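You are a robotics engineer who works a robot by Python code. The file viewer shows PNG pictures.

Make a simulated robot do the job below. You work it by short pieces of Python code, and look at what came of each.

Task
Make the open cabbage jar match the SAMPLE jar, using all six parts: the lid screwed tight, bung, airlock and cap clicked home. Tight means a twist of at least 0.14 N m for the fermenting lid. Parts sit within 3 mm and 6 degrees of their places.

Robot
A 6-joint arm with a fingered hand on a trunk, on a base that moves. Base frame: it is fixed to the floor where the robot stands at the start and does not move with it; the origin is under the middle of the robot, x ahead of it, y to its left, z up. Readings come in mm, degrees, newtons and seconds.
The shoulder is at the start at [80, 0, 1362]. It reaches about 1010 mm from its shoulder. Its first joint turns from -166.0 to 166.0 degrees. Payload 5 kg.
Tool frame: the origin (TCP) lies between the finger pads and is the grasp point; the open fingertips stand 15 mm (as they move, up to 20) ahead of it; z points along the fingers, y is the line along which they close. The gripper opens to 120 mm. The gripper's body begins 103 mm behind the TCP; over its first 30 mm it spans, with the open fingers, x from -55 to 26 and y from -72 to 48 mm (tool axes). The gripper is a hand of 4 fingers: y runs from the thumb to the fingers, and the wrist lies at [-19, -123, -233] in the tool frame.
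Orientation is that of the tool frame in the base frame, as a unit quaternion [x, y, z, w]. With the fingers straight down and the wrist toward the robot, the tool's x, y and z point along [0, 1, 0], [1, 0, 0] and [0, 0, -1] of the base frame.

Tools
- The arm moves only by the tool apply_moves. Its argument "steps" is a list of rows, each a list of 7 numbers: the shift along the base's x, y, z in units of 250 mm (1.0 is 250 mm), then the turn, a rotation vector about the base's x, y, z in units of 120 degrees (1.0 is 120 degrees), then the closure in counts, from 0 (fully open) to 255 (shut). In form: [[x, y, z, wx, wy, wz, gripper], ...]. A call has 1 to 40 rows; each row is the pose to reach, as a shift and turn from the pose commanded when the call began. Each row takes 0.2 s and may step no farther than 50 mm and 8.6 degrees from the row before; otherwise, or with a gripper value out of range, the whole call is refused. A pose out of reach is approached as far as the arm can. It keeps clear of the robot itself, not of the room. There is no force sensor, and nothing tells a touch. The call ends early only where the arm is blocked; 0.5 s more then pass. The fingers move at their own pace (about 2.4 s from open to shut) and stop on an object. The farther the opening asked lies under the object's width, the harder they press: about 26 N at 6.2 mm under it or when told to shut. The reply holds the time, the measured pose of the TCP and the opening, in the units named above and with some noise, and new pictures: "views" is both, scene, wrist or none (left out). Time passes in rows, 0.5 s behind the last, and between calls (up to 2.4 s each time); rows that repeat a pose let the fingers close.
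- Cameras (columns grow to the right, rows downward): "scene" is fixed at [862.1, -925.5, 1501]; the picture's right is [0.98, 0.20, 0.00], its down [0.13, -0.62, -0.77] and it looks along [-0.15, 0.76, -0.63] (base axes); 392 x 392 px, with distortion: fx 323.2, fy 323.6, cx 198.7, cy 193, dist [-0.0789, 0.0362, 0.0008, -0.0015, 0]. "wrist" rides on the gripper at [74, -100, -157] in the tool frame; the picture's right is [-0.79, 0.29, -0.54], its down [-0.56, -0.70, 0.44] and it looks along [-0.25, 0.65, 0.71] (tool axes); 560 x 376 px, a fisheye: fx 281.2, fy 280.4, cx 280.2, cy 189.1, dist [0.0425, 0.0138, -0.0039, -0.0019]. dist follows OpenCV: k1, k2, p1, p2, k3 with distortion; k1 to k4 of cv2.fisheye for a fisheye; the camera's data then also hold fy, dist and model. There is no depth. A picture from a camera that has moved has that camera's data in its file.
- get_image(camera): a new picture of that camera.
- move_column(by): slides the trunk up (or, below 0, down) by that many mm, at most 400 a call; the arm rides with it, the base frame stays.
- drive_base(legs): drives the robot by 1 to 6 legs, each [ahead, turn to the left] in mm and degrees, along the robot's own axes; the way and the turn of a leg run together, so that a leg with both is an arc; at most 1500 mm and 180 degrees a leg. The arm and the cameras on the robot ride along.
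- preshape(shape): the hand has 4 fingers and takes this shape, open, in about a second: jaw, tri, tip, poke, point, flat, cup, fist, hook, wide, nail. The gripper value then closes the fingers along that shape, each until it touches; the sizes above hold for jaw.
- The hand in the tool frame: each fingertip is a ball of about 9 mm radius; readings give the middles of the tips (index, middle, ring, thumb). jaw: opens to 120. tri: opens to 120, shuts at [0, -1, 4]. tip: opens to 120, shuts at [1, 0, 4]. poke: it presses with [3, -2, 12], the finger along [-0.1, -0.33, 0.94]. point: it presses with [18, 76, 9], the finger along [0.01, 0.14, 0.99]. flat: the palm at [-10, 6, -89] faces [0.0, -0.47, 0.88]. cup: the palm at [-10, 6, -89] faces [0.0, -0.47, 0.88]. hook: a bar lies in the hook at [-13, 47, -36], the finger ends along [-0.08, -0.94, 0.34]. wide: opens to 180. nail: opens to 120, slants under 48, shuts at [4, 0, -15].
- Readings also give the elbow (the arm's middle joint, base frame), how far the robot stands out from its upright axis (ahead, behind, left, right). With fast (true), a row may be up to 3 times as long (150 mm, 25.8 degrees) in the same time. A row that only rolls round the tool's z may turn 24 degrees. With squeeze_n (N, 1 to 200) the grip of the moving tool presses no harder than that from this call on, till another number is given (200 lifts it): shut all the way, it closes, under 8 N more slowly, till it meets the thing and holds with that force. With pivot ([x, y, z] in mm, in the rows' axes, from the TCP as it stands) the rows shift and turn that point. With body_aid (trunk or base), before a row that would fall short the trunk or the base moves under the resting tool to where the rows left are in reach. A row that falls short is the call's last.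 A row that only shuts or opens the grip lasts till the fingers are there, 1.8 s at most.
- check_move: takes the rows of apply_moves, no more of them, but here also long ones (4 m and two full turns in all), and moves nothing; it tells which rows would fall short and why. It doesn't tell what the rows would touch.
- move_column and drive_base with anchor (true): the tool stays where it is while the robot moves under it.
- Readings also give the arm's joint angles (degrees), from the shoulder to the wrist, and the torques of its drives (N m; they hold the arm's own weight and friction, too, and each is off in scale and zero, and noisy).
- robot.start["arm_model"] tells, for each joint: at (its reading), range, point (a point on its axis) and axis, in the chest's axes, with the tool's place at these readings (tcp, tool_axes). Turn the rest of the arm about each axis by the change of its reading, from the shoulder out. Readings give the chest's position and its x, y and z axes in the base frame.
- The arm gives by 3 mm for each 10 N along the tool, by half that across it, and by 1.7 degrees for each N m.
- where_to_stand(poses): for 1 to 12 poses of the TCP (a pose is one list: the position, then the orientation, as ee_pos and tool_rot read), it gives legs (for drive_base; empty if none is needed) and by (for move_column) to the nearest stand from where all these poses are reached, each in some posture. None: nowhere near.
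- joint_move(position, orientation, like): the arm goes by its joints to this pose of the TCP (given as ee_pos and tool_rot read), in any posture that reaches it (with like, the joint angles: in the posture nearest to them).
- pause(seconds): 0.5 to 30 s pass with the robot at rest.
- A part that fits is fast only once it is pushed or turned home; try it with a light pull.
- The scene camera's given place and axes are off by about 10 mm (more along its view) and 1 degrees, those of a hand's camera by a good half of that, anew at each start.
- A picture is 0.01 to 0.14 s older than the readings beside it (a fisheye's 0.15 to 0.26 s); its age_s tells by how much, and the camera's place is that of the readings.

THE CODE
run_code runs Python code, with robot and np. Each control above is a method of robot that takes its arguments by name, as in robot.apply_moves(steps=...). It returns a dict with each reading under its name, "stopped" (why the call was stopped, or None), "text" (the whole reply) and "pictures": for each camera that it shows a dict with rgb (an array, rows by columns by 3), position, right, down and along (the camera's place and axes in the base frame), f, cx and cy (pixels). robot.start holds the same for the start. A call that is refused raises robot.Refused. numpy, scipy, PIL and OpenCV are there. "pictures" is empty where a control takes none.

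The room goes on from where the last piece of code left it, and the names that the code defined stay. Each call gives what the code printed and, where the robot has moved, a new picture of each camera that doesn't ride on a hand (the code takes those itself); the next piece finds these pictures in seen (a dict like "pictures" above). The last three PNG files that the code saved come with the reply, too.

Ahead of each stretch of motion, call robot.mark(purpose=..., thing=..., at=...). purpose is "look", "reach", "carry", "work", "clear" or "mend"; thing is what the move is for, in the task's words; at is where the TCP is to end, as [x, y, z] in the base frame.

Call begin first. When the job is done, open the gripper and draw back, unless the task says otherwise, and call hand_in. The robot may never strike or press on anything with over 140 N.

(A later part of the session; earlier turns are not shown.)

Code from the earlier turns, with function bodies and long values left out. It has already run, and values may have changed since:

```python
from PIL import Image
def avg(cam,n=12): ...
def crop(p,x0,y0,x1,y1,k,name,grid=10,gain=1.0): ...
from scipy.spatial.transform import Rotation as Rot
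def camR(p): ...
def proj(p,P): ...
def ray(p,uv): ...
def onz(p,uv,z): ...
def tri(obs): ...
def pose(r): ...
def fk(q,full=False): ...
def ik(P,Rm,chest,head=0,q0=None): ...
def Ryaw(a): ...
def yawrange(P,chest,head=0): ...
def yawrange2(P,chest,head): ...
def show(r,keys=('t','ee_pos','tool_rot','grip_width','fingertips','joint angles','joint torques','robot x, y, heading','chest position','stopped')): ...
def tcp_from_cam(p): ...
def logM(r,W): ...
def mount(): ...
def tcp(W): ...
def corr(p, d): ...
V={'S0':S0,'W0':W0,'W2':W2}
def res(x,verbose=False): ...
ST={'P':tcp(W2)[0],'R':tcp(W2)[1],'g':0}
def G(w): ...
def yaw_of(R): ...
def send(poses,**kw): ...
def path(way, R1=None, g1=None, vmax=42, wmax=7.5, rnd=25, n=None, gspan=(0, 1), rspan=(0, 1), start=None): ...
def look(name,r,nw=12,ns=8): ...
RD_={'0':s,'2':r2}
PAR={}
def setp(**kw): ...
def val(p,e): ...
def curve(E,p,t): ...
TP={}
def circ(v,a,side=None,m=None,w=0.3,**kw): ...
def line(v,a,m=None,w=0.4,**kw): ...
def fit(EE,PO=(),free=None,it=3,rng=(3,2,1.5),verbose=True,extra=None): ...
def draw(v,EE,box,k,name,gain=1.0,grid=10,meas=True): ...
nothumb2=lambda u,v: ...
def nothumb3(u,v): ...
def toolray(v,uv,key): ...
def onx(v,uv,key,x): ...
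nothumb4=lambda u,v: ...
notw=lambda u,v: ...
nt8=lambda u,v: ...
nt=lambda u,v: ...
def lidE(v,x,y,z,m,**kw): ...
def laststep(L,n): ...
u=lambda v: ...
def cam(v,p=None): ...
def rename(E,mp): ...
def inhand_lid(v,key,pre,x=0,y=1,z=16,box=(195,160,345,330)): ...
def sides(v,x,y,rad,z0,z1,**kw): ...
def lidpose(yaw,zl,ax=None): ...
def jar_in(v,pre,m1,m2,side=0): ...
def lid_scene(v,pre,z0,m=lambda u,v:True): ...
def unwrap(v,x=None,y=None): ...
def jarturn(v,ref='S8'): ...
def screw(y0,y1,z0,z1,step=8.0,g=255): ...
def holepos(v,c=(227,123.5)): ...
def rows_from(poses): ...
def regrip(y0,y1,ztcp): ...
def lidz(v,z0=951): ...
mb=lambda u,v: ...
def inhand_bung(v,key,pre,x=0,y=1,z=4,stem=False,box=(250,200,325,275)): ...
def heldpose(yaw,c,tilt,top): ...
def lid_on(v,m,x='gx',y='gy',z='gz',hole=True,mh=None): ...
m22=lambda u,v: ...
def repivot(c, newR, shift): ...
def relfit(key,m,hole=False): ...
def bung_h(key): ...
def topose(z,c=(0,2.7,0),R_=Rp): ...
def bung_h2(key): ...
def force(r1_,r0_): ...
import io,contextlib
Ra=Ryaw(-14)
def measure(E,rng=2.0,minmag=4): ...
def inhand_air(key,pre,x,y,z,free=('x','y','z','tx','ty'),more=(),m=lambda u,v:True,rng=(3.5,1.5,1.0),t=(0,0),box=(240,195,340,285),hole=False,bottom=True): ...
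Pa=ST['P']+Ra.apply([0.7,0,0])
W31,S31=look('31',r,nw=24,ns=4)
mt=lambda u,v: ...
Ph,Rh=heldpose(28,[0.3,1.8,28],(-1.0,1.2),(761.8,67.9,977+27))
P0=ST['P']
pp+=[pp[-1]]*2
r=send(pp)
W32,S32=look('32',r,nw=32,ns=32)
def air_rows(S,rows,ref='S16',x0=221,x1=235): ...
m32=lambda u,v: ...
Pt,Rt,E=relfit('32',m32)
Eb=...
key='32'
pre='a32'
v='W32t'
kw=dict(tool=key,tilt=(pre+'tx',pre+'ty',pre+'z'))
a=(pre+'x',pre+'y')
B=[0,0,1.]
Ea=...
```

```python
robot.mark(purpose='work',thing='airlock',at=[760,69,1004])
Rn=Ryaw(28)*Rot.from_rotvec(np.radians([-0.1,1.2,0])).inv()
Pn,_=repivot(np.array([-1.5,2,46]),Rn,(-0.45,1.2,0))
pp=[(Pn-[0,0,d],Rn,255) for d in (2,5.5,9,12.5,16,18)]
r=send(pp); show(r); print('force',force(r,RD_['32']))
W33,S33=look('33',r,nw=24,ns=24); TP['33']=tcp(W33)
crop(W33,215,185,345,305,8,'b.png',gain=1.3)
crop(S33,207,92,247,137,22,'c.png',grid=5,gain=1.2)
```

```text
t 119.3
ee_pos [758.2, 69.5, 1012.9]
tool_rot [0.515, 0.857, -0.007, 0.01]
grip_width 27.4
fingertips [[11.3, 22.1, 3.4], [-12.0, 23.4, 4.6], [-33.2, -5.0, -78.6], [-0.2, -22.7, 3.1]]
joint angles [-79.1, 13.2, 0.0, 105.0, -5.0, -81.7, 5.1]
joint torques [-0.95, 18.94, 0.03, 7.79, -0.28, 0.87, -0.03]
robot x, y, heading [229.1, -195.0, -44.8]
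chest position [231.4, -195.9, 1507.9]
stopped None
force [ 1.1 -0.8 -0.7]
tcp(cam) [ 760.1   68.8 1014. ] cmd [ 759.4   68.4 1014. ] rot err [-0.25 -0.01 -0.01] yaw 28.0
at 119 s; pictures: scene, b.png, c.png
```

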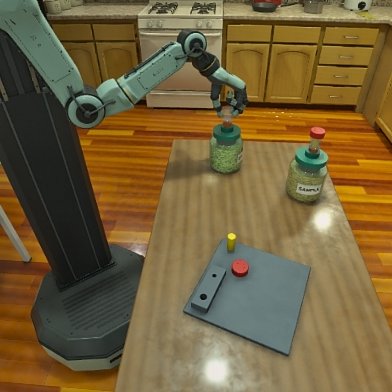

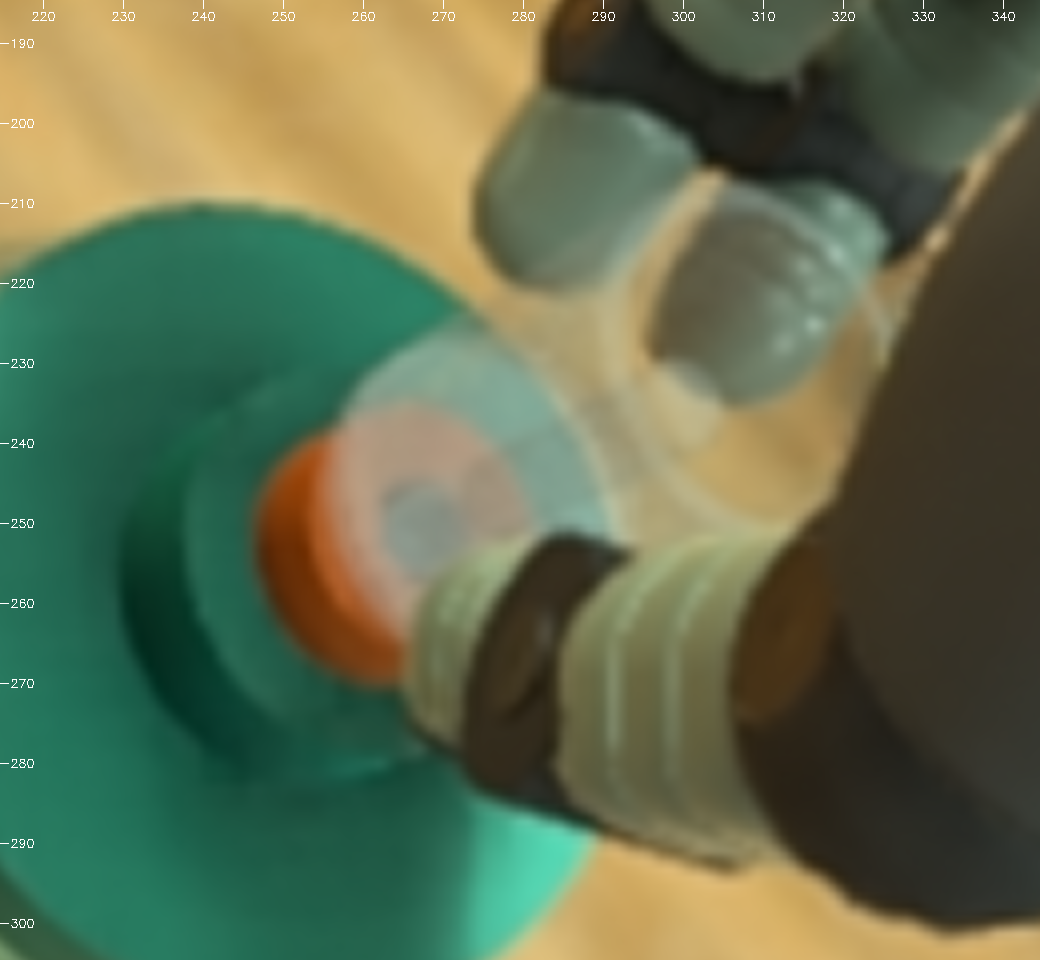

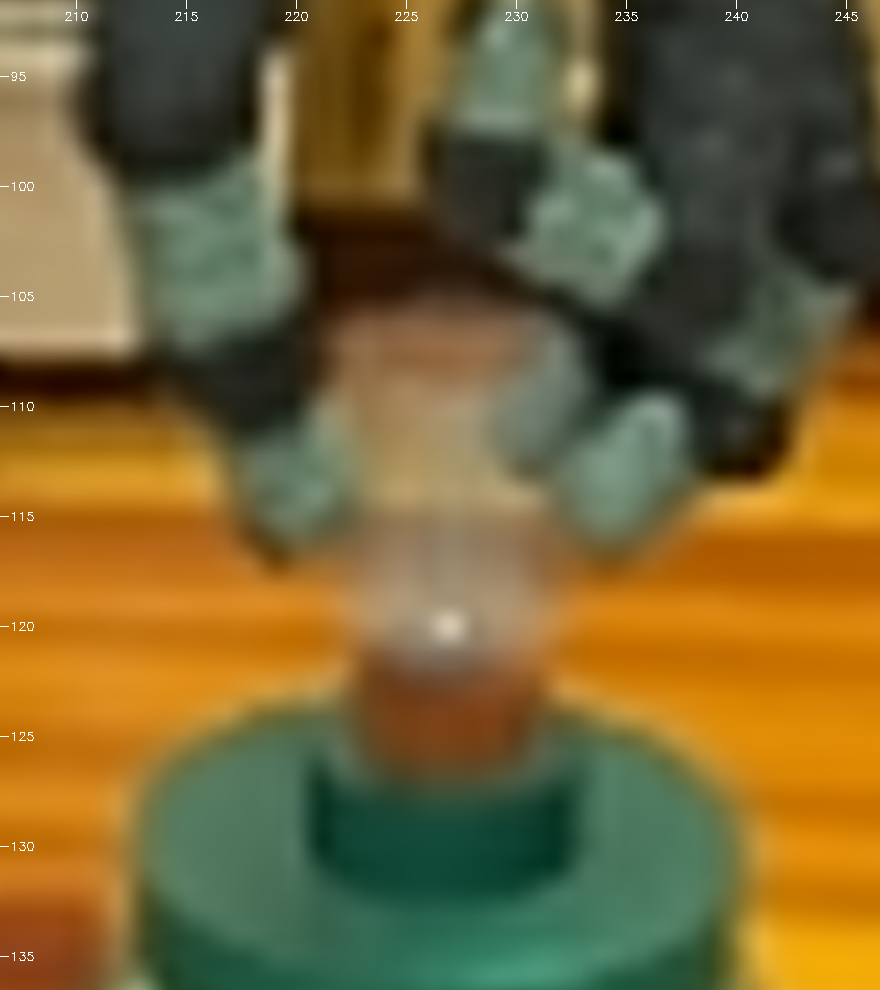

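```python
P0=ST['P'].copy()
pp=[(P0-[0,0,d],Rn,255) for d in (3,6,9,12,15,18,20.5,20.5)]
r=send(pp,squeeze_n=26); show(r); print('force',force(r,RD_['33']))
W34,S34=look('34',r,nw=24,ns=24); TP['34']=tcp(W34)
def air_h(key,z0=1022):
    Pt,Rt,E=relfit(key,lambda u,v: not(u>254 and 212<v<294))
    v='W'+key; a=('ox','oy'); setp(pz=z0,px=PAR['ox'],py=PAR['oy'],oz2=977)
    Ea=[circ(v,a+('pz-aH','arb'),side='near',minmag=1.5,w=.3,m=lambda u,v:u<268 and v<258,pol=-1,ch=B)]
    fit(Ea,free=['pz'],verbose=False,rng=(3,1.5,1))
    Eb=[circ(v,a+('oz2-bh','br'),side='near',w=.35,m=lambda u,v:u<264 and v>240)]
    fit(Eb,free=['oz2'],verbose=False)
    print('true tcp',Pt.round(1),'cup bottom',round(PAR['pz']-PAR['aH'],2),'bung top',round(PAR['oz2'],2))
    draw(v,Ea+Eb+[circ(v,a+('pz','ari'))],(225,195,335,290),9,'a.png',gain=1.2)
air_h('33',1030); air_h('34')
crop(S34,207,92,247,137,22,'c.png',grid=5,gain=1.2)
```

```text
t 121.0
ee_pos [759.6, 69.1, 1003.8]
tool_rot [0.517, 0.856, -0.002, 0.011]
grip_width 26.3
fingertips [[11.2, 20.1, 4.1], [-9.9, 23.0, 4.3], [-33.2, -5.0, -78.6], [-0.2, -21.9, 2.3]]
joint angles [-79.1, 12.7, 0.0, 103.5, -5.1, -79.3, 5.4]
joint torques [-0.76, 10.68, -0.87, -0.79, -0.29, -0.7, -0.23]
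robot x, y, heading [229.1, -195.0, -44.8]
chest position [228.3, -197.3, 1508.2]
stopped None
force [-3.7 -2.2 19.6]
tcp(cam) [ 760.    69.2 1003.8] cmd [759.4  68.4 993.5] rot err [ 0.12 -0.48 -0.21] yaw 27.8
W33 ('gx', 'gy', 'gz', 'lr') 33 mean 0.00 rms 0.25
W33 ('gx', 'gy', 'gz+lzb-lz', 'lrb') 15 mean -0.01 rms 0.37
W33 ('gx', 'gy', 'gz', 'lrb') 18 mean 0.24 rms 0.40

W33nx=-2.77±0.17, W33ny=0.19±0.07, W33nz=2.72±0.34
true tcp [ 757.3   69.  1016.7] cup bottom 986.01 bung top 976.69
W34 ('gx', 'gy', 'gz', 'lr') 33 mean -0.00 rms 0.17
W34 ('gx', 'gy', 'gz+lzb-lz', 'lrb') 13 mean -0.12 rms 0.28
W34 ('gx', 'gy', 'gz', 'lrb') 17 mean 0.04 rms 0.40

W34nx=-2.40±0.16, W34ny=-0.17±0.07, W34nz=1.80±0.31
true tcp [ 757.6   69.1 1005.6] cup bottom 976.18 bung top 976.59
at 121 s; pictures: scene, a.png, c.png
```

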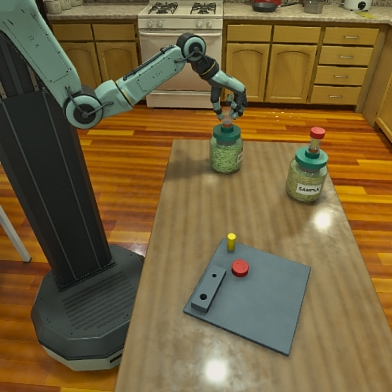

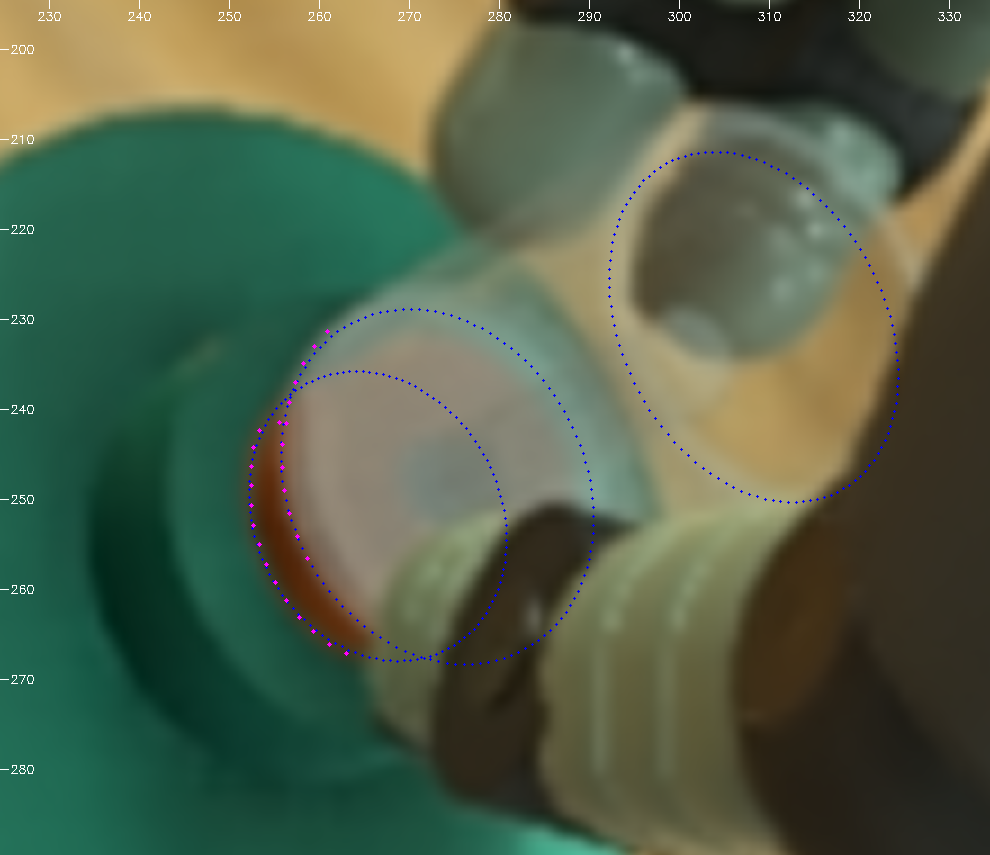

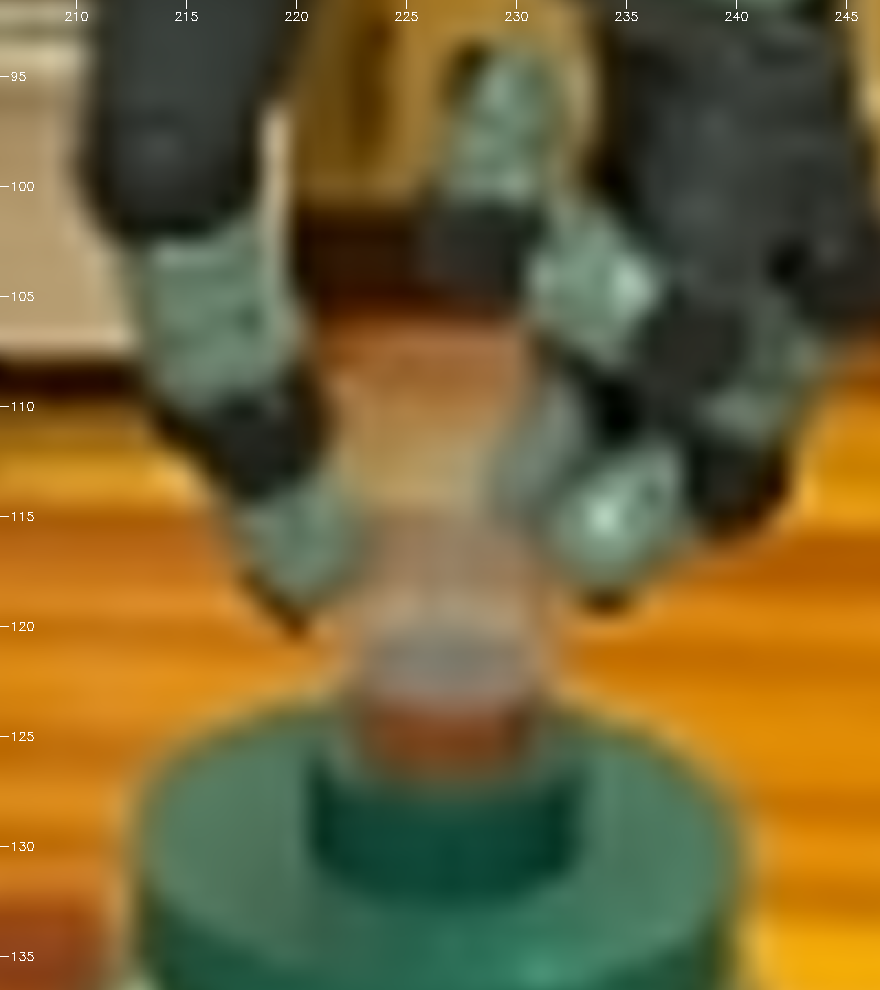

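```python
P0=ST['P'].copy()
pp=[(P0+[0,0,d],Rn,255) for d in (5,10,13.5,16,16,16)]
r=send(pp); show(r); print('force',force(r,RD_['33']))
W35,S35=look('35',r,nw=24,ns=24); TP['35']=tcp(W35)
air_h('35')
Image.fromarray(np.hstack([crop(S34,207,100,247,178,13,None,grid=5,gain=1.2),crop(S35,207,100,247,178,13,None,grid=5,gain=1.2)])).save('c.png')
print(lidz('S34',948.5),lidz('S35',948.5))
```

```text
t 122.7
ee_pos [759.6, 69.2, 1010.8]
tool_rot [0.516, 0.857, -0.008, 0.01]
grip_width 25.9
fingertips [[11.2, 21.3, 4.5], [-11.8, 23.0, 4.3], [-33.2, -5.0, -78.6], [-0.3, -23.1, 2.4]]
joint angles [-79.0, 13.0, 0.0, 104.6, -4.9, -81.0, 5.0]
joint torques [-0.01, 18.75, -0.02, 7.77, -0.45, 0.95, -0.03]
robot x, y, heading [229.2, -195.0, -44.8]
chest position [231.0, -196.0, 1509.1]
stopped None
force [-1.1  0.8  0.3]
tcp(cam) [ 759.8   68.2 1010.4] cmd [ 759.4   68.4 1009.5] rot err [-0.21  0.01 -0.25] yaw 27.7
W35 ('gx', 'gy', 'gz', 'lr') 33 mean 0.03 rms 0.30
W35 ('gx', 'gy', 'gz+lzb-lz', 'lrb') 15 mean -0.08 rms 0.42
W35 ('gx', 'gy', 'gz', 'lrb') 19 mean 0.12 rms 0.60

W35nx=-1.77±0.16, W35ny=-0.09±0.07, W35nz=0.16±0.32
true tcp [ 758.    68.1 1010.6] cup bottom 981.47 bung top 980.69
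(np.float64(947.3), np.float32(140.91)) (np.float64(947.5), np.float32(140.92))
at 123 s; pictures: scene, a.png, c.png
```

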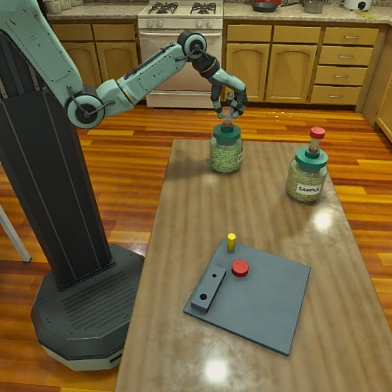

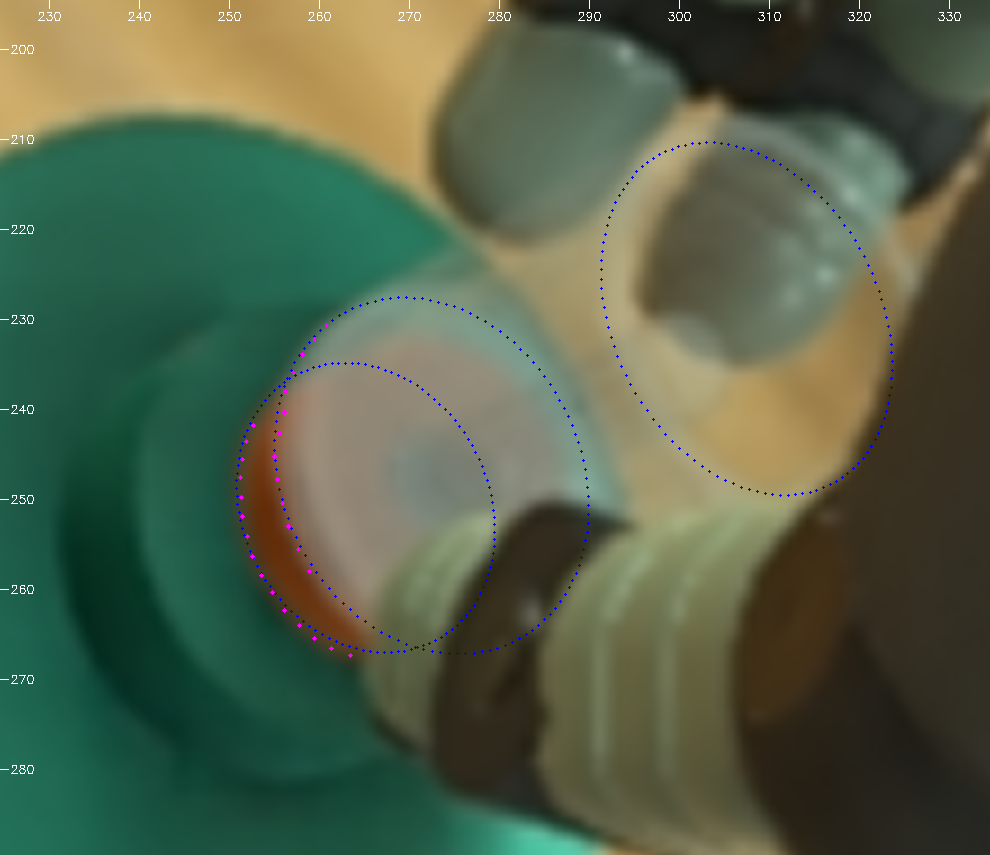

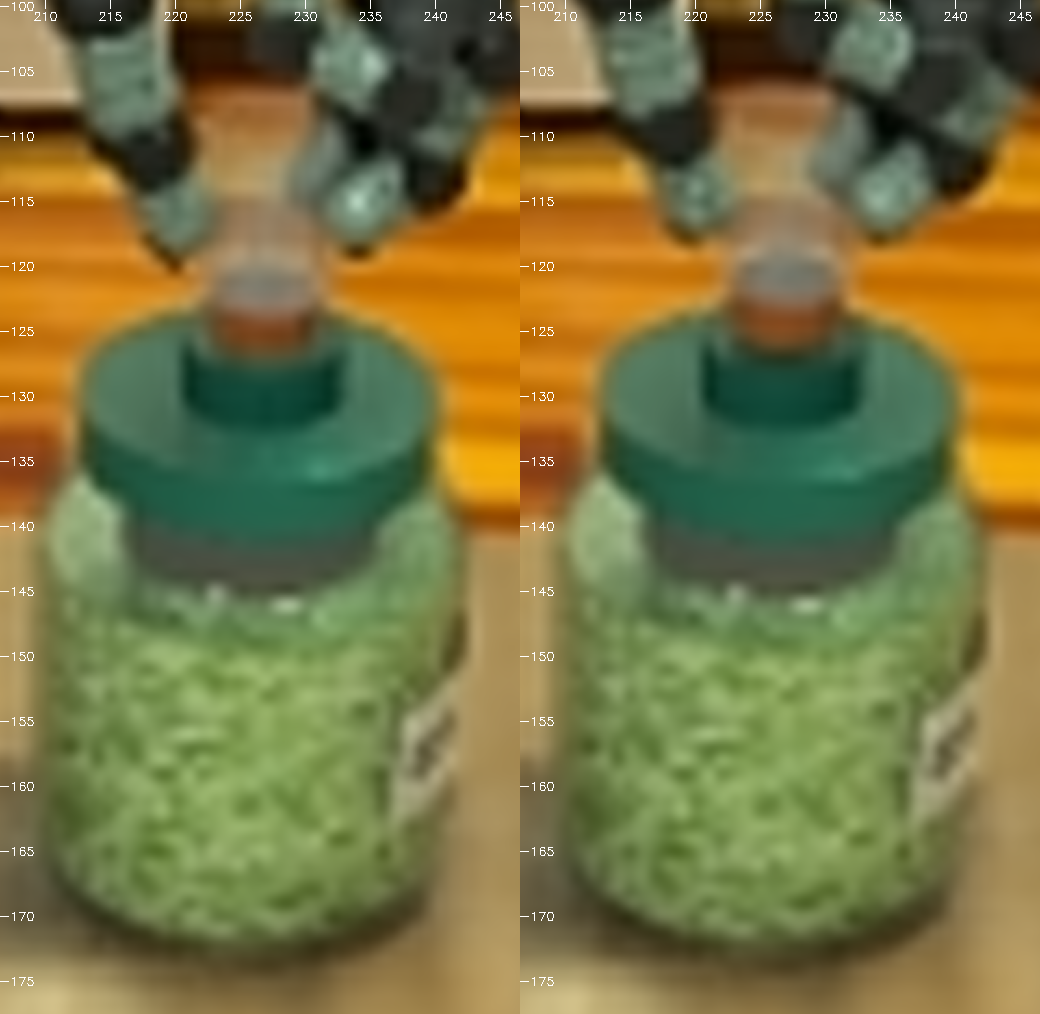

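```python
robot.mark(purpose='work',thing='bung',at=[760,69,1004])
P0=ST['P'].copy()
def atz(z): return (np.array([P0[0],P0[1],z]),Rn,255)
r=send([atz(z) for z in (1006.5,1003.5,1000,996.5,993,990,988.5,988.5)]); show(r); print('force',force(r,RD_['35']))
W36,S36=look('36',r,nw=24,ns=24); TP['36']=tcp(W36); air_h('36')
r=send([atz(z) for z in (994,1000,1003.5,1004.2,1004.2)]); show(r,('ee_pos','joint torques')); print('force',force(r,RD_['35']))
W37,S37=look('37',r,nw=24,ns=24); TP['37']=tcp(W37); air_h('37')
Image.fromarray(np.hstack([crop(S,212,108,242,138,12,None,grid=5,gain=1.2) for S in (S34,S36,S37)])).save('c.png')
```

```text
t 124.4
ee_pos [759.8, 68.9, 1002.7]
tool_rot [0.517, 0.856, -0.002, 0.012]
grip_width 26.3
fingertips [[11.4, 19.6, 4.3], [-12.1, 22.8, 4.2], [-33.2, -5.0, -78.6], [0.0, -22.6, 3.4]]
joint angles [-79.1, 12.7, 0.0, 103.3, -5.1, -78.9, 5.4]
joint torques [0.45, 7.89, 0.01, -2.5, -0.52, -1.19, -0.28]
robot x, y, heading [229.1, -195.0, -44.8]
chest position [226.3, -198.4, 1508.0]
stopped None
force [-3.5 -1.6 23.3]
tcp(cam) [ 760.7   69.5 1002.9] cmd [759.4  68.4 988.5] rot err [ 0.21 -0.67 -0.21] yaw 27.8
W36 ('gx', 'gy', 'gz', 'lr') 34 mean -0.02 rms 0.18
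W36 ('gx', 'gy', 'gz+lzb-lz', 'lrb') 14 mean -0.09 rms 0.50
W36 ('gx', 'gy', 'gz', 'lrb') 15 mean 0.26 rms 0.32

W36nx=-2.64±0.15, W36ny=0.01±0.07, W36nz=1.54±0.30
true tcp [ 758.1   69.5 1004.5] cup bottom 977.07 bung top 977.65
ee_pos [760.1, 69.5, 1005.6]
joint torques [-0.15, 18.51, -0.33, 6.52, -0.41, 0.76, -0.11]
force [-0.6 -0.6  2.4]
tcp(cam) [ 760.4   69.4 1004.7] cmd [ 759.4   68.4 1004.2] rot err [-0.2  -0.03 -0.18] yaw 27.8
W37 ('gx', 'gy', 'gz', 'lr') 34 mean 0.02 rms 0.25
W37 ('gx', 'gy', 'gz+lzb-lz', 'lrb') 14 mean -0.01 rms 0.46
W37 ('gx', 'gy', 'gz', 'lrb') 18 mean 0.07 rms 0.47

W37nx=-2.39±0.15, W37ny=-0.23±0.07, W37nz=1.39±0.30
true tcp [ 758.    69.2 1006.1] cup bottom 977.23 bung top 977.52
at 126 s; pictures: scene, a.png, c.png
```

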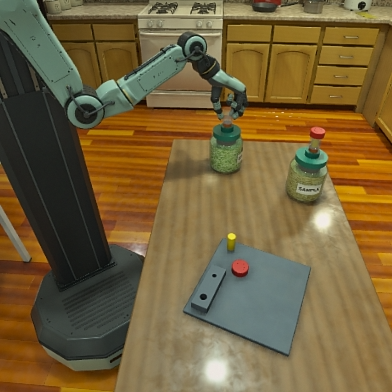

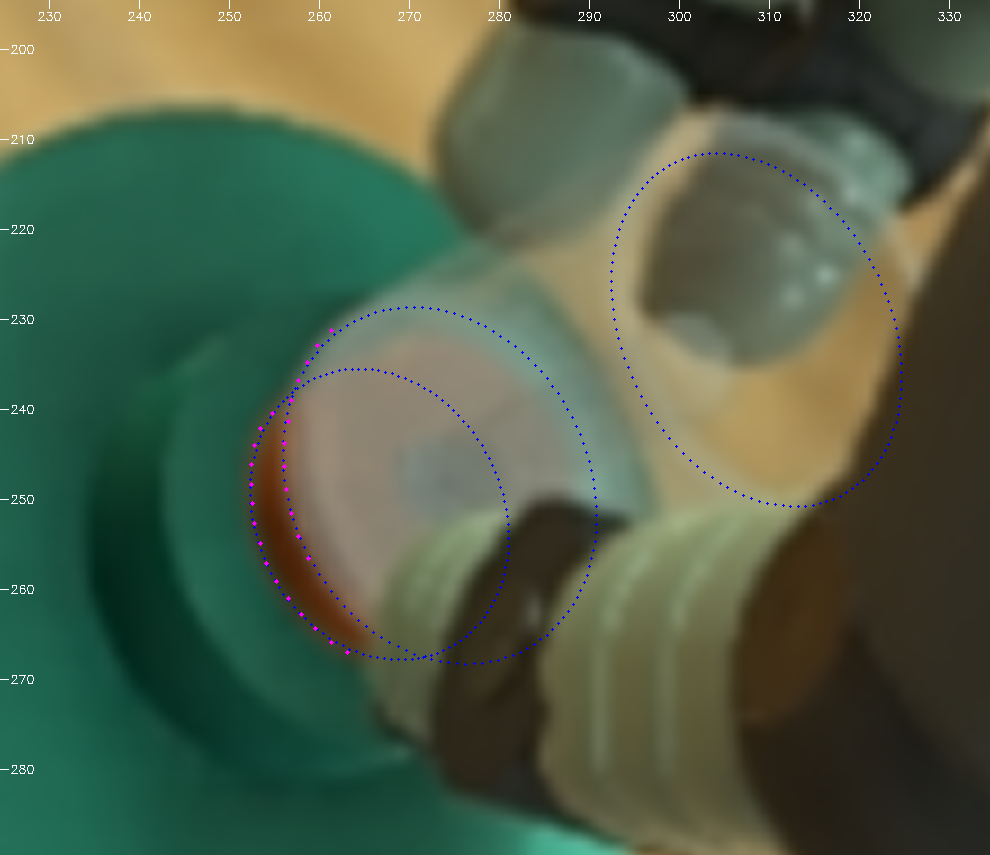

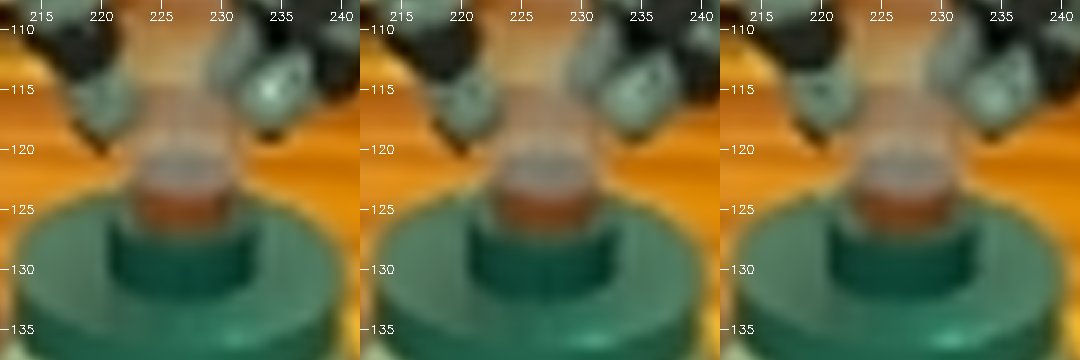

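```python
for k_ in ('16','24','25','26','27','28','29','32','33','34','35','36','37'):
    im=V['S'+k_]['rgb']; t=(im[...,0]-im[...,1])
    col=t[121:131,225:229].mean(1); row=t[124:127,220:234].mean(0)
    top=col[3:5].max(); bot=col[8]
    edge=124.5+np.clip((col[4:9]-bot)/(top-bot),0,1.2).sum()
    w=np.clip(row-row.min(),0,None)
    print(k_,np.round(col).astype(int),'edge',edge.round(2),'u',((w*np.arange(220,234)).sum()/w.sum()).round(2),np.round(im[125:130,225:229].mean((1,2))).astype(int))
Image.fromarray(np.hstack([crop(V['S0'],302,138,324,162,22,None,grid=5,gain=1.4),crop(S37,216,111,238,135,22,None,grid=5,gain=1.4)])).save('c.png')
```

```text
16 [ 41  -4 -47 -63 -47 -64 -70 -67 -59 -55] edge 125.5 u 226.67 [ 24  63 144  91  46]
24 [ 40  41  45  49  45  29   1 -27 -42 -47] edge 126.9 u 226.68 [61 58 39 40 45]
25 [ 36  38  43  48  44  26  -3 -29 -43 -47] edge 126.8 u 226.58 [62 56 31 38 45]
26 [ 44  48  51  48  34  10 -15 -34 -44 -47] edge 126.35 u 226.06 [60 33 29 39 45]
27 [ -9   8  32  54  57  39   7 -24 -41 -46] edge 126.97 u 226.99 [77 71 45 41 44]
28 [-14  -2  17  38  46  32   1 -28 -43 -47] edge 127.01 u 226.88 [64 61 60 51 44]
29 [ 56  53  55  57  53  35   4 -26 -42 -47] edge 126.86 u 227.08 [65 63 55 46 42]
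32 [ 59  60  61  60  53  33   0 -29 -43 -47] edge 126.74 u 227.02 [64 62 62 51 41]
33 [ 16  26  39  47  45  29   0 -28 -43 -47] edge 126.92 u 227.05 [58 56 55 49 43]
34 [  5   7  19  35  43  30   0 -29 -43 -47] edge 127.02 u 226.91 [60 59 60 52 43]
35 [  2  12  31  45  42  19 -10 -32 -43 -47] edge 126.67 u 227.19 [66 57 37 42 43]
36 [  4   5  15  30  39  28   0 -29 -43 -47] edge 127.07 u 227.24 [59 57 59 52 42]
37 [  5   5  15  31  39  29   1 -27 -42 -46] edge 127.09 u 227.08 [58 57 56 50 41]
at 126 s; pictures: c.png
```

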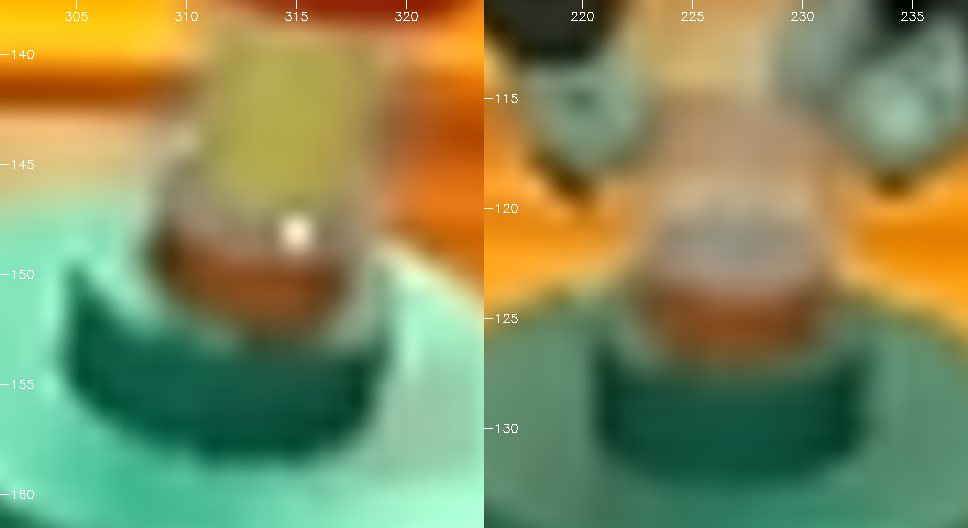

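```python
def gap(k_):
    im=V['S'+k_]['rgb']; return np.round(im[125:130,225:229].mean((1,2))).astype(int)
r=send([atz(z) for z in (1005.8,1007,1007,1007)]); show(r,('ee_pos','joint torques','fingertips')); print('force',force(r,RD_['35']),force(r,RD_['33']))
W38,S38=look('38',r,nw=24,ns=24); TP['38']=tcp(W38); air_h('38'); print(gap('38'))
Image.fromarray(np.hstack([crop(S,212,108,242,138,12,None,grid=5,gain=1.2) for S in (S35,S37,S38)])).save('c.png')
```

```text
ee_pos [760.0, 69.0, 1007.1]
joint torques [-0.69, 19.73, -0.68, 7.89, -0.16, 0.77, -0.07]
fingertips [[11.3, 20.7, 4.2], [-12.0, 23.0, 4.1], [-33.2, -5.0, -78.6], [0.1, -22.7, 2.5]]
force [ 1.4 -0.3 -1.2] [ 0.4  0.4 -0.9]
tcp(cam) [ 760.4   69.7 1007.2] cmd [ 759.4   68.4 1007. ] rot err [-0.21 -0.07 -0.09] yaw 27.9
W38 ('gx', 'gy', 'gz', 'lr') 34 mean 0.01 rms 0.25
W38 ('gx', 'gy', 'gz+lzb-lz', 'lrb') 15 mean -0.01 rms 0.51
W38 ('gx', 'gy', 'gz', 'lrb') 16 mean 0.17 rms 0.20

W38nx=-2.48±0.15, W38ny=-0.55±0.07, W38nz=1.23±0.30
true tcp [ 757.9   69.1 1008.4] cup bottom 979.12 bung top 978.94
[65 60 40 41 43]
at 127 s; pictures: scene, a.png, c.png
```

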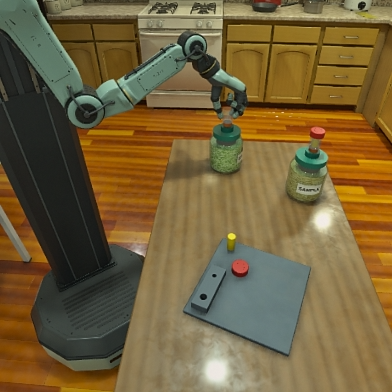

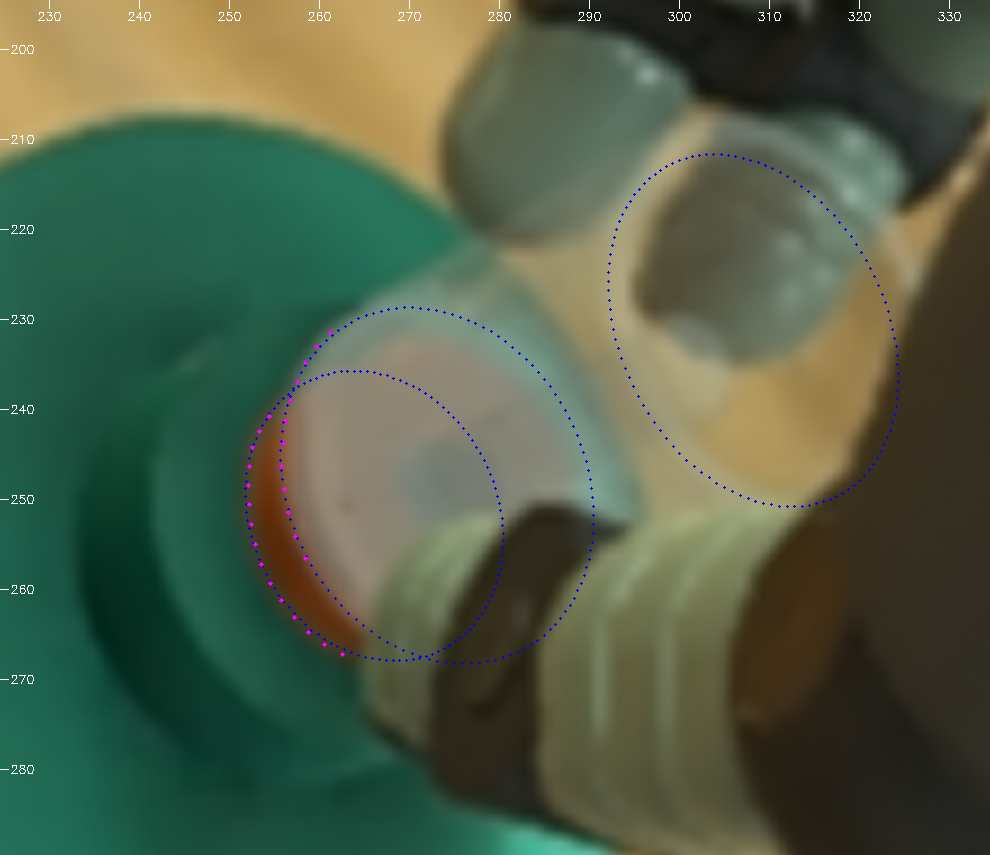

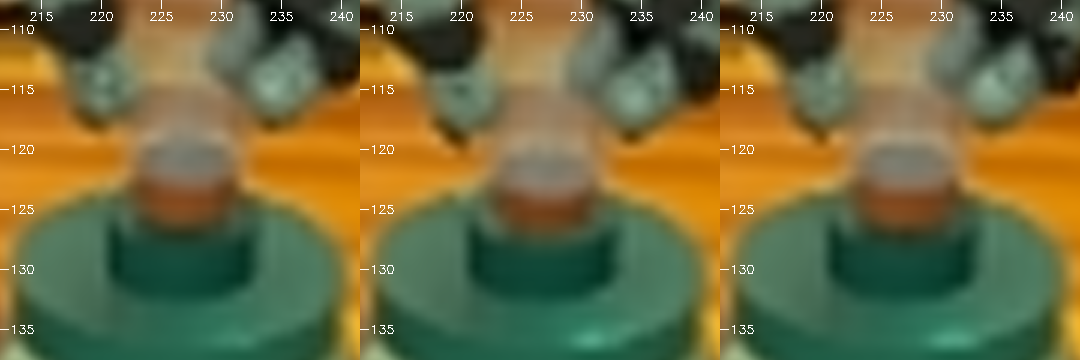

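```python
def atz2(z): 
    d=max(0,1005.4-z); return (np.array([P0[0]-0.3-0.055*d,P0[1]-0.5-0.03*d,z]),Rn,255)
r=send([atz2(z) for z in (1004,1000,996,992,988,984,981,978.5,978.5)]); show(r); print('force',force(r,RD_['35']))
W39,S39=look('39',r,nw=24,ns=24); TP['39']=tcp(W39); air_h('39'); print(gap('39'))
Image.fromarray(np.hstack([crop(S,212,108,242,138,12,None,grid=5,gain=1.2) for S in (S34,S36,S39)])).save('c.png')
```

```text
t 128.7
ee_pos [759.4, 70.8, 1000.1]
tool_rot [0.517, 0.856, 0.004, 0.016]
grip_width 27.7
fingertips [[10.5, 18.8, 4.2], [-13.5, 22.7, 3.7], [-33.2, -5.0, -78.6], [-0.4, -21.8, 2.9]]
joint angles [-79.1, 12.2, 0.0, 103.1, -5.1, -77.6, 5.4]
joint torques [0.87, -1.51, 0.1, -9.71, -0.9, -3.15, -0.43]
robot x, y, heading [229.1, -195.0, -44.8]
chest position [225.5, -198.0, 1507.9]
stopped None
force [-4.6 -1.2 39.6]
tcp(cam) [ 759.3   69.7 1000.6] cmd [757.6  67.1 978.5] rot err [ 0.45 -1.27 -0.07] yaw 27.9
W39 ('gx', 'gy', 'gz', 'lr') 34 mean 0.00 rms 0.24
W39 ('gx', 'gy', 'gz+lzb-lz', 'lrb') 13 mean -0.01 rms 0.60
W39 ('gx', 'gy', 'gz', 'lrb') 16 mean 0.18 rms 0.26

W39nx=-1.79±0.16, W39ny=-0.05±0.07, W39nz=1.66±0.29
true tcp [ 757.5   69.6 1002.2] cup bottom 976.79 bung top 977.37
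[55 55 55 50 43]
at 129 s; pictures: scene, a.png, c.png
```

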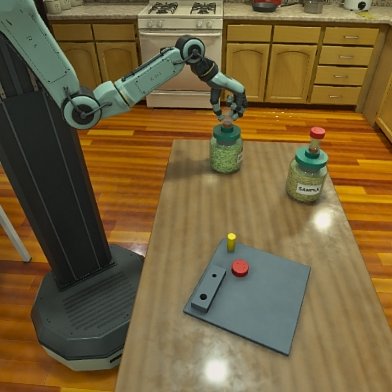

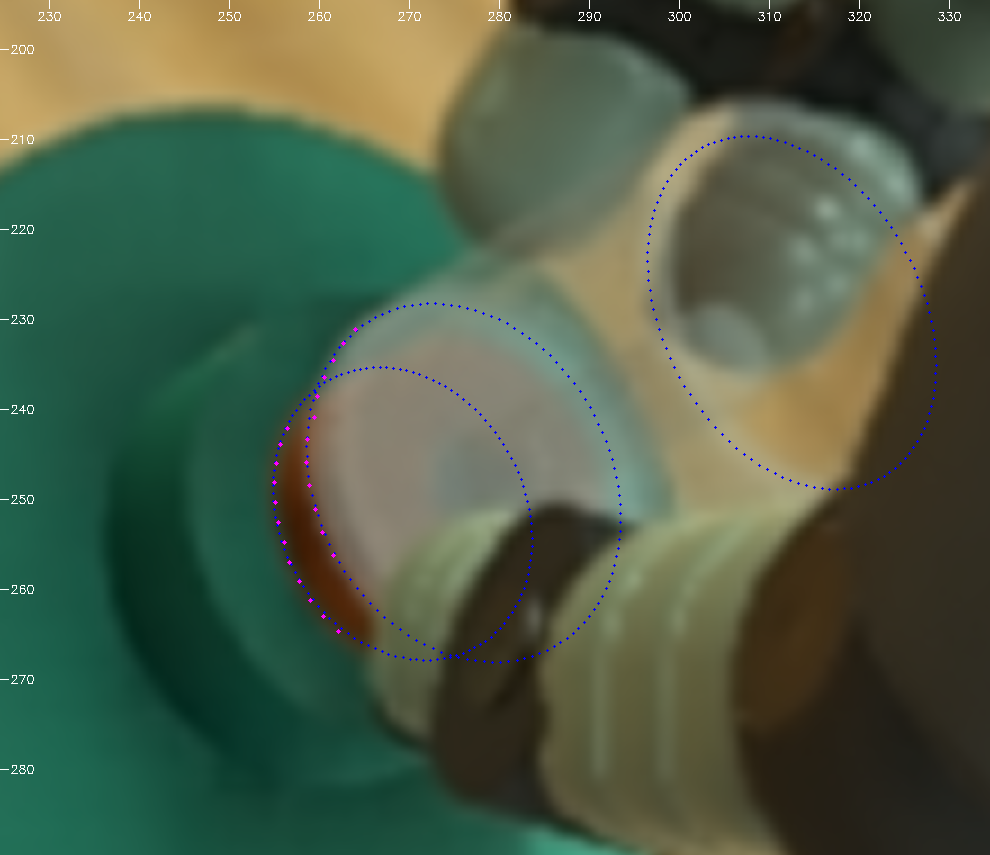

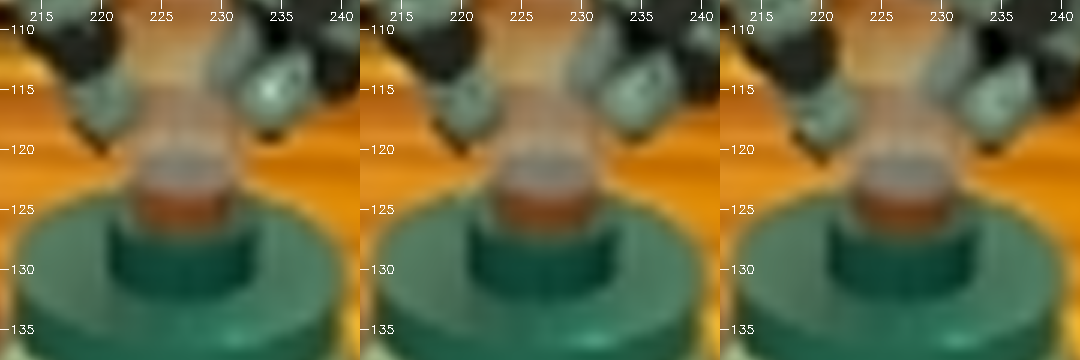

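```python
def atz3(z): 
    d=max(0,1003.3-z); return (np.array([P0[0]-0.3-0.055*d,P0[1]-0.2-0.03*d,z]),Rn,255)
r=send([atz3(z) for z in (985,992,998,1001.5,1003,1003)]); show(r,('ee_pos','joint torques','fingertips')); print('force',force(r,RD_['35']),force(r,RD_['33']))
W40,S40=look('40',r,nw=24,ns=24); TP['40']=tcp(W40)
with contextlib.redirect_stdout(io.StringIO()) as o_: air_h('40')
print(o_.getvalue().splitlines()[-1],gap('40'))
r=send([atz3(z) for z in (1004.5,1005.3,1005.3)]); show(r,('ee_pos','joint torques','fingertips')); print('force',force(r,RD_['35']),force(r,RD_['33']))
W41,S41=look('41',r,nw=24,ns=24); TP['41']=tcp(W41)
with contextlib.redirect_stdout(io.StringIO()) as o_: air_h('41')
print(o_.getvalue().splitlines()[-1],gap('41'))
Image.fromarray(np.hstack([crop(S,212,108,242,138,12,None,grid=5,gain=1.2) for S in (S39,S40,S41)])).save('c.png')
```

```text
ee_pos [759.8, 69.2, 1002.6]
joint torques [0.27, 15.95, 0.55, 6.99, -0.3, -0.09, -0.2]
fingertips [[10.8, 20.8, 4.4], [-13.2, 23.1, 4.0], [-33.2, -5.0, -78.6], [-0.4, -21.8, 2.9]]
force [3.4 2.5 0.8] [2.4 3.3 1.1]
tcp(cam) [ 759.7   68.8 1003.2] cmd [ 759.1   68.2 1003. ] rot err [-0.1  -0.22 -0.1 ] yaw 27.9
true tcp [ 758.1   69.2 1004.3] cup bottom 978.34 bung top 977.9 [55 55 58 52 43]
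ee_pos [759.6, 68.1, 1005.4]
joint torques [0.76, 17.58, -1.47, 7.65, -0.2, 0.34, -0.12]
fingertips [[10.8, 20.8, 4.4], [-12.1, 23.5, 3.8], [-33.2, -5.0, -78.6], [1.0, -22.2, 3.6]]
force [ 2.1  2.1 -0.5] [ 1.   2.8 -0.1]
tcp(cam) [ 760.7   68.3 1004.5] cmd [ 759.1   68.2 1005.3] rot err [-0.21 -0.22 -0.19] yaw 27.8
true tcp [ 757.8   69.  1006.1] cup bottom 979.26 bung top 978.38 [66 63 43 41 44]
at 131 s; pictures: scene, a.png, c.png
```

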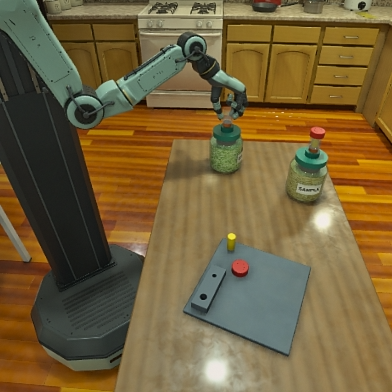

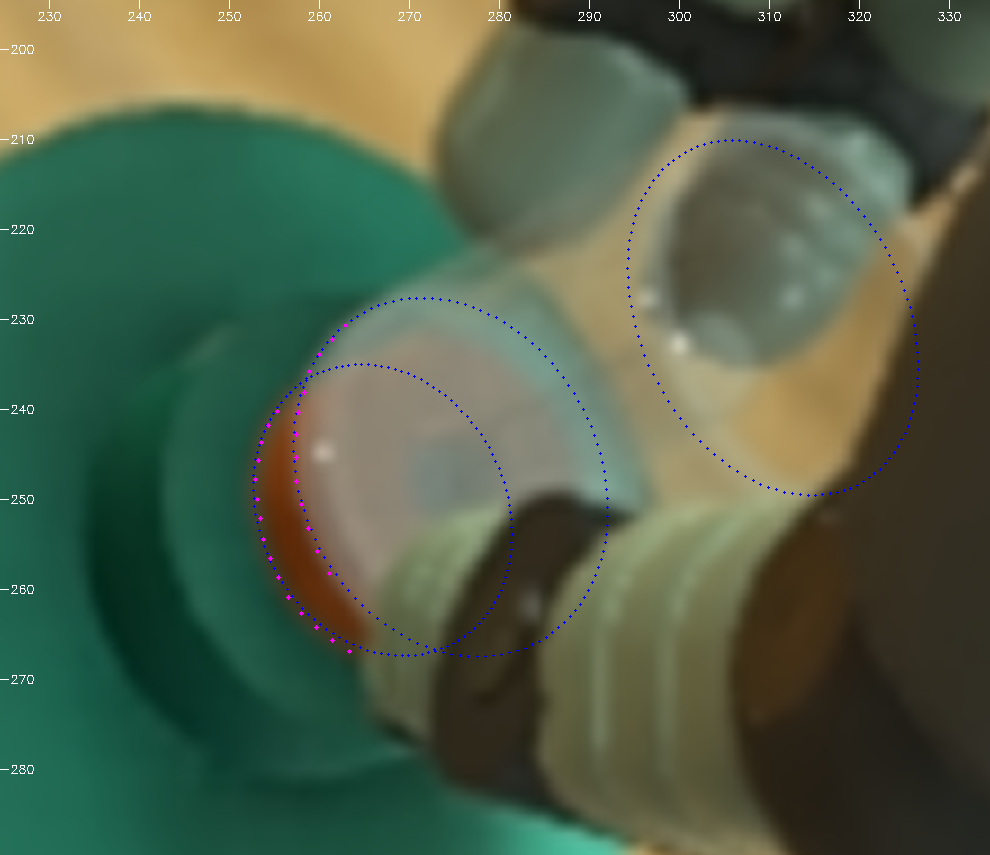

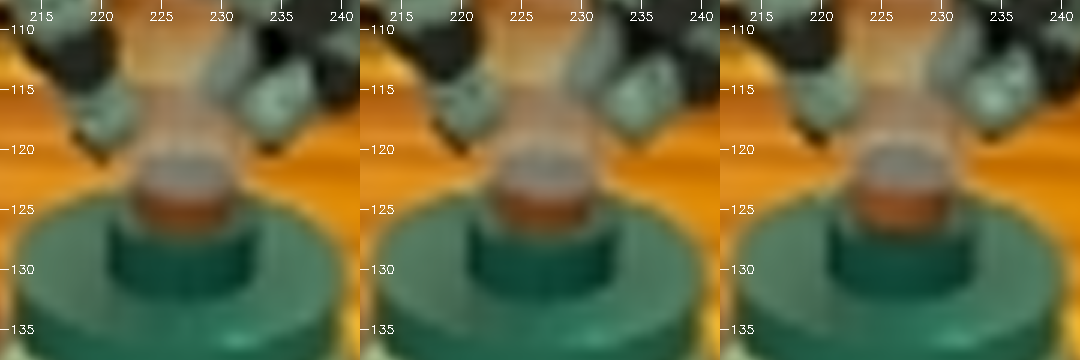

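```python
robot.mark(purpose='mend',thing='bung',at=[759,68,1007])
pz_=atz3(1007.3)[0]
r=send([(pz_,Rn,255),(pz_,Rn,255),(pz_,Rn,G(44)),(pz_,Rn,G(52)),(pz_,Rn,G(52))]); show(r,('ee_pos','joint torques','fingertips'))
W42,S42=look('42',r,nw=32,ns=32); TP['42']=tcp(W42)
air_h('42'); print(gap('42'))
Image.fromarray(np.hstack([crop(S,212,103,242,138,12,None,grid=5,gain=1.2) for S in (S40,S41,S42)])).save('c.png')
crop(W42,225,195,335,290,9,'b.png',gain=1.3)
```

```text
ee_pos [760.7, 69.4, 1006.3]
joint torques [-0.84, 19.16, -0.38, 6.76, -0.28, 0.84, 0.04]
fingertips [[12.1, 35.5, 5.6], [-11.0, 35.0, 4.8], [-32.9, -9.0, -66.1], [-0.2, -35.8, 3.1]]
tcp(cam) [ 760.5   69.3 1007.1] cmd [ 759.1   68.2 1007.3] rot err [-0.17 -0.05 -0.07] yaw 27.9
W42 ('gx', 'gy', 'gz', 'lr') 31 mean 0.00 rms 0.24
W42 ('gx', 'gy', 'gz+lzb-lz', 'lrb') 15 mean 0.01 rms 0.45
W42 ('gx', 'gy', 'gz', 'lrb') 16 mean 0.17 rms 0.25

W42nx=-2.57±0.17, W42ny=-0.41±0.07, W42nz=0.97±0.34
true tcp [ 757.9   68.8 1008.1] cup bottom 977.41 bung top 977.68
[76 70 41 38 43]
at 133 s; pictures: scene, a.png, c.png, b.png
```

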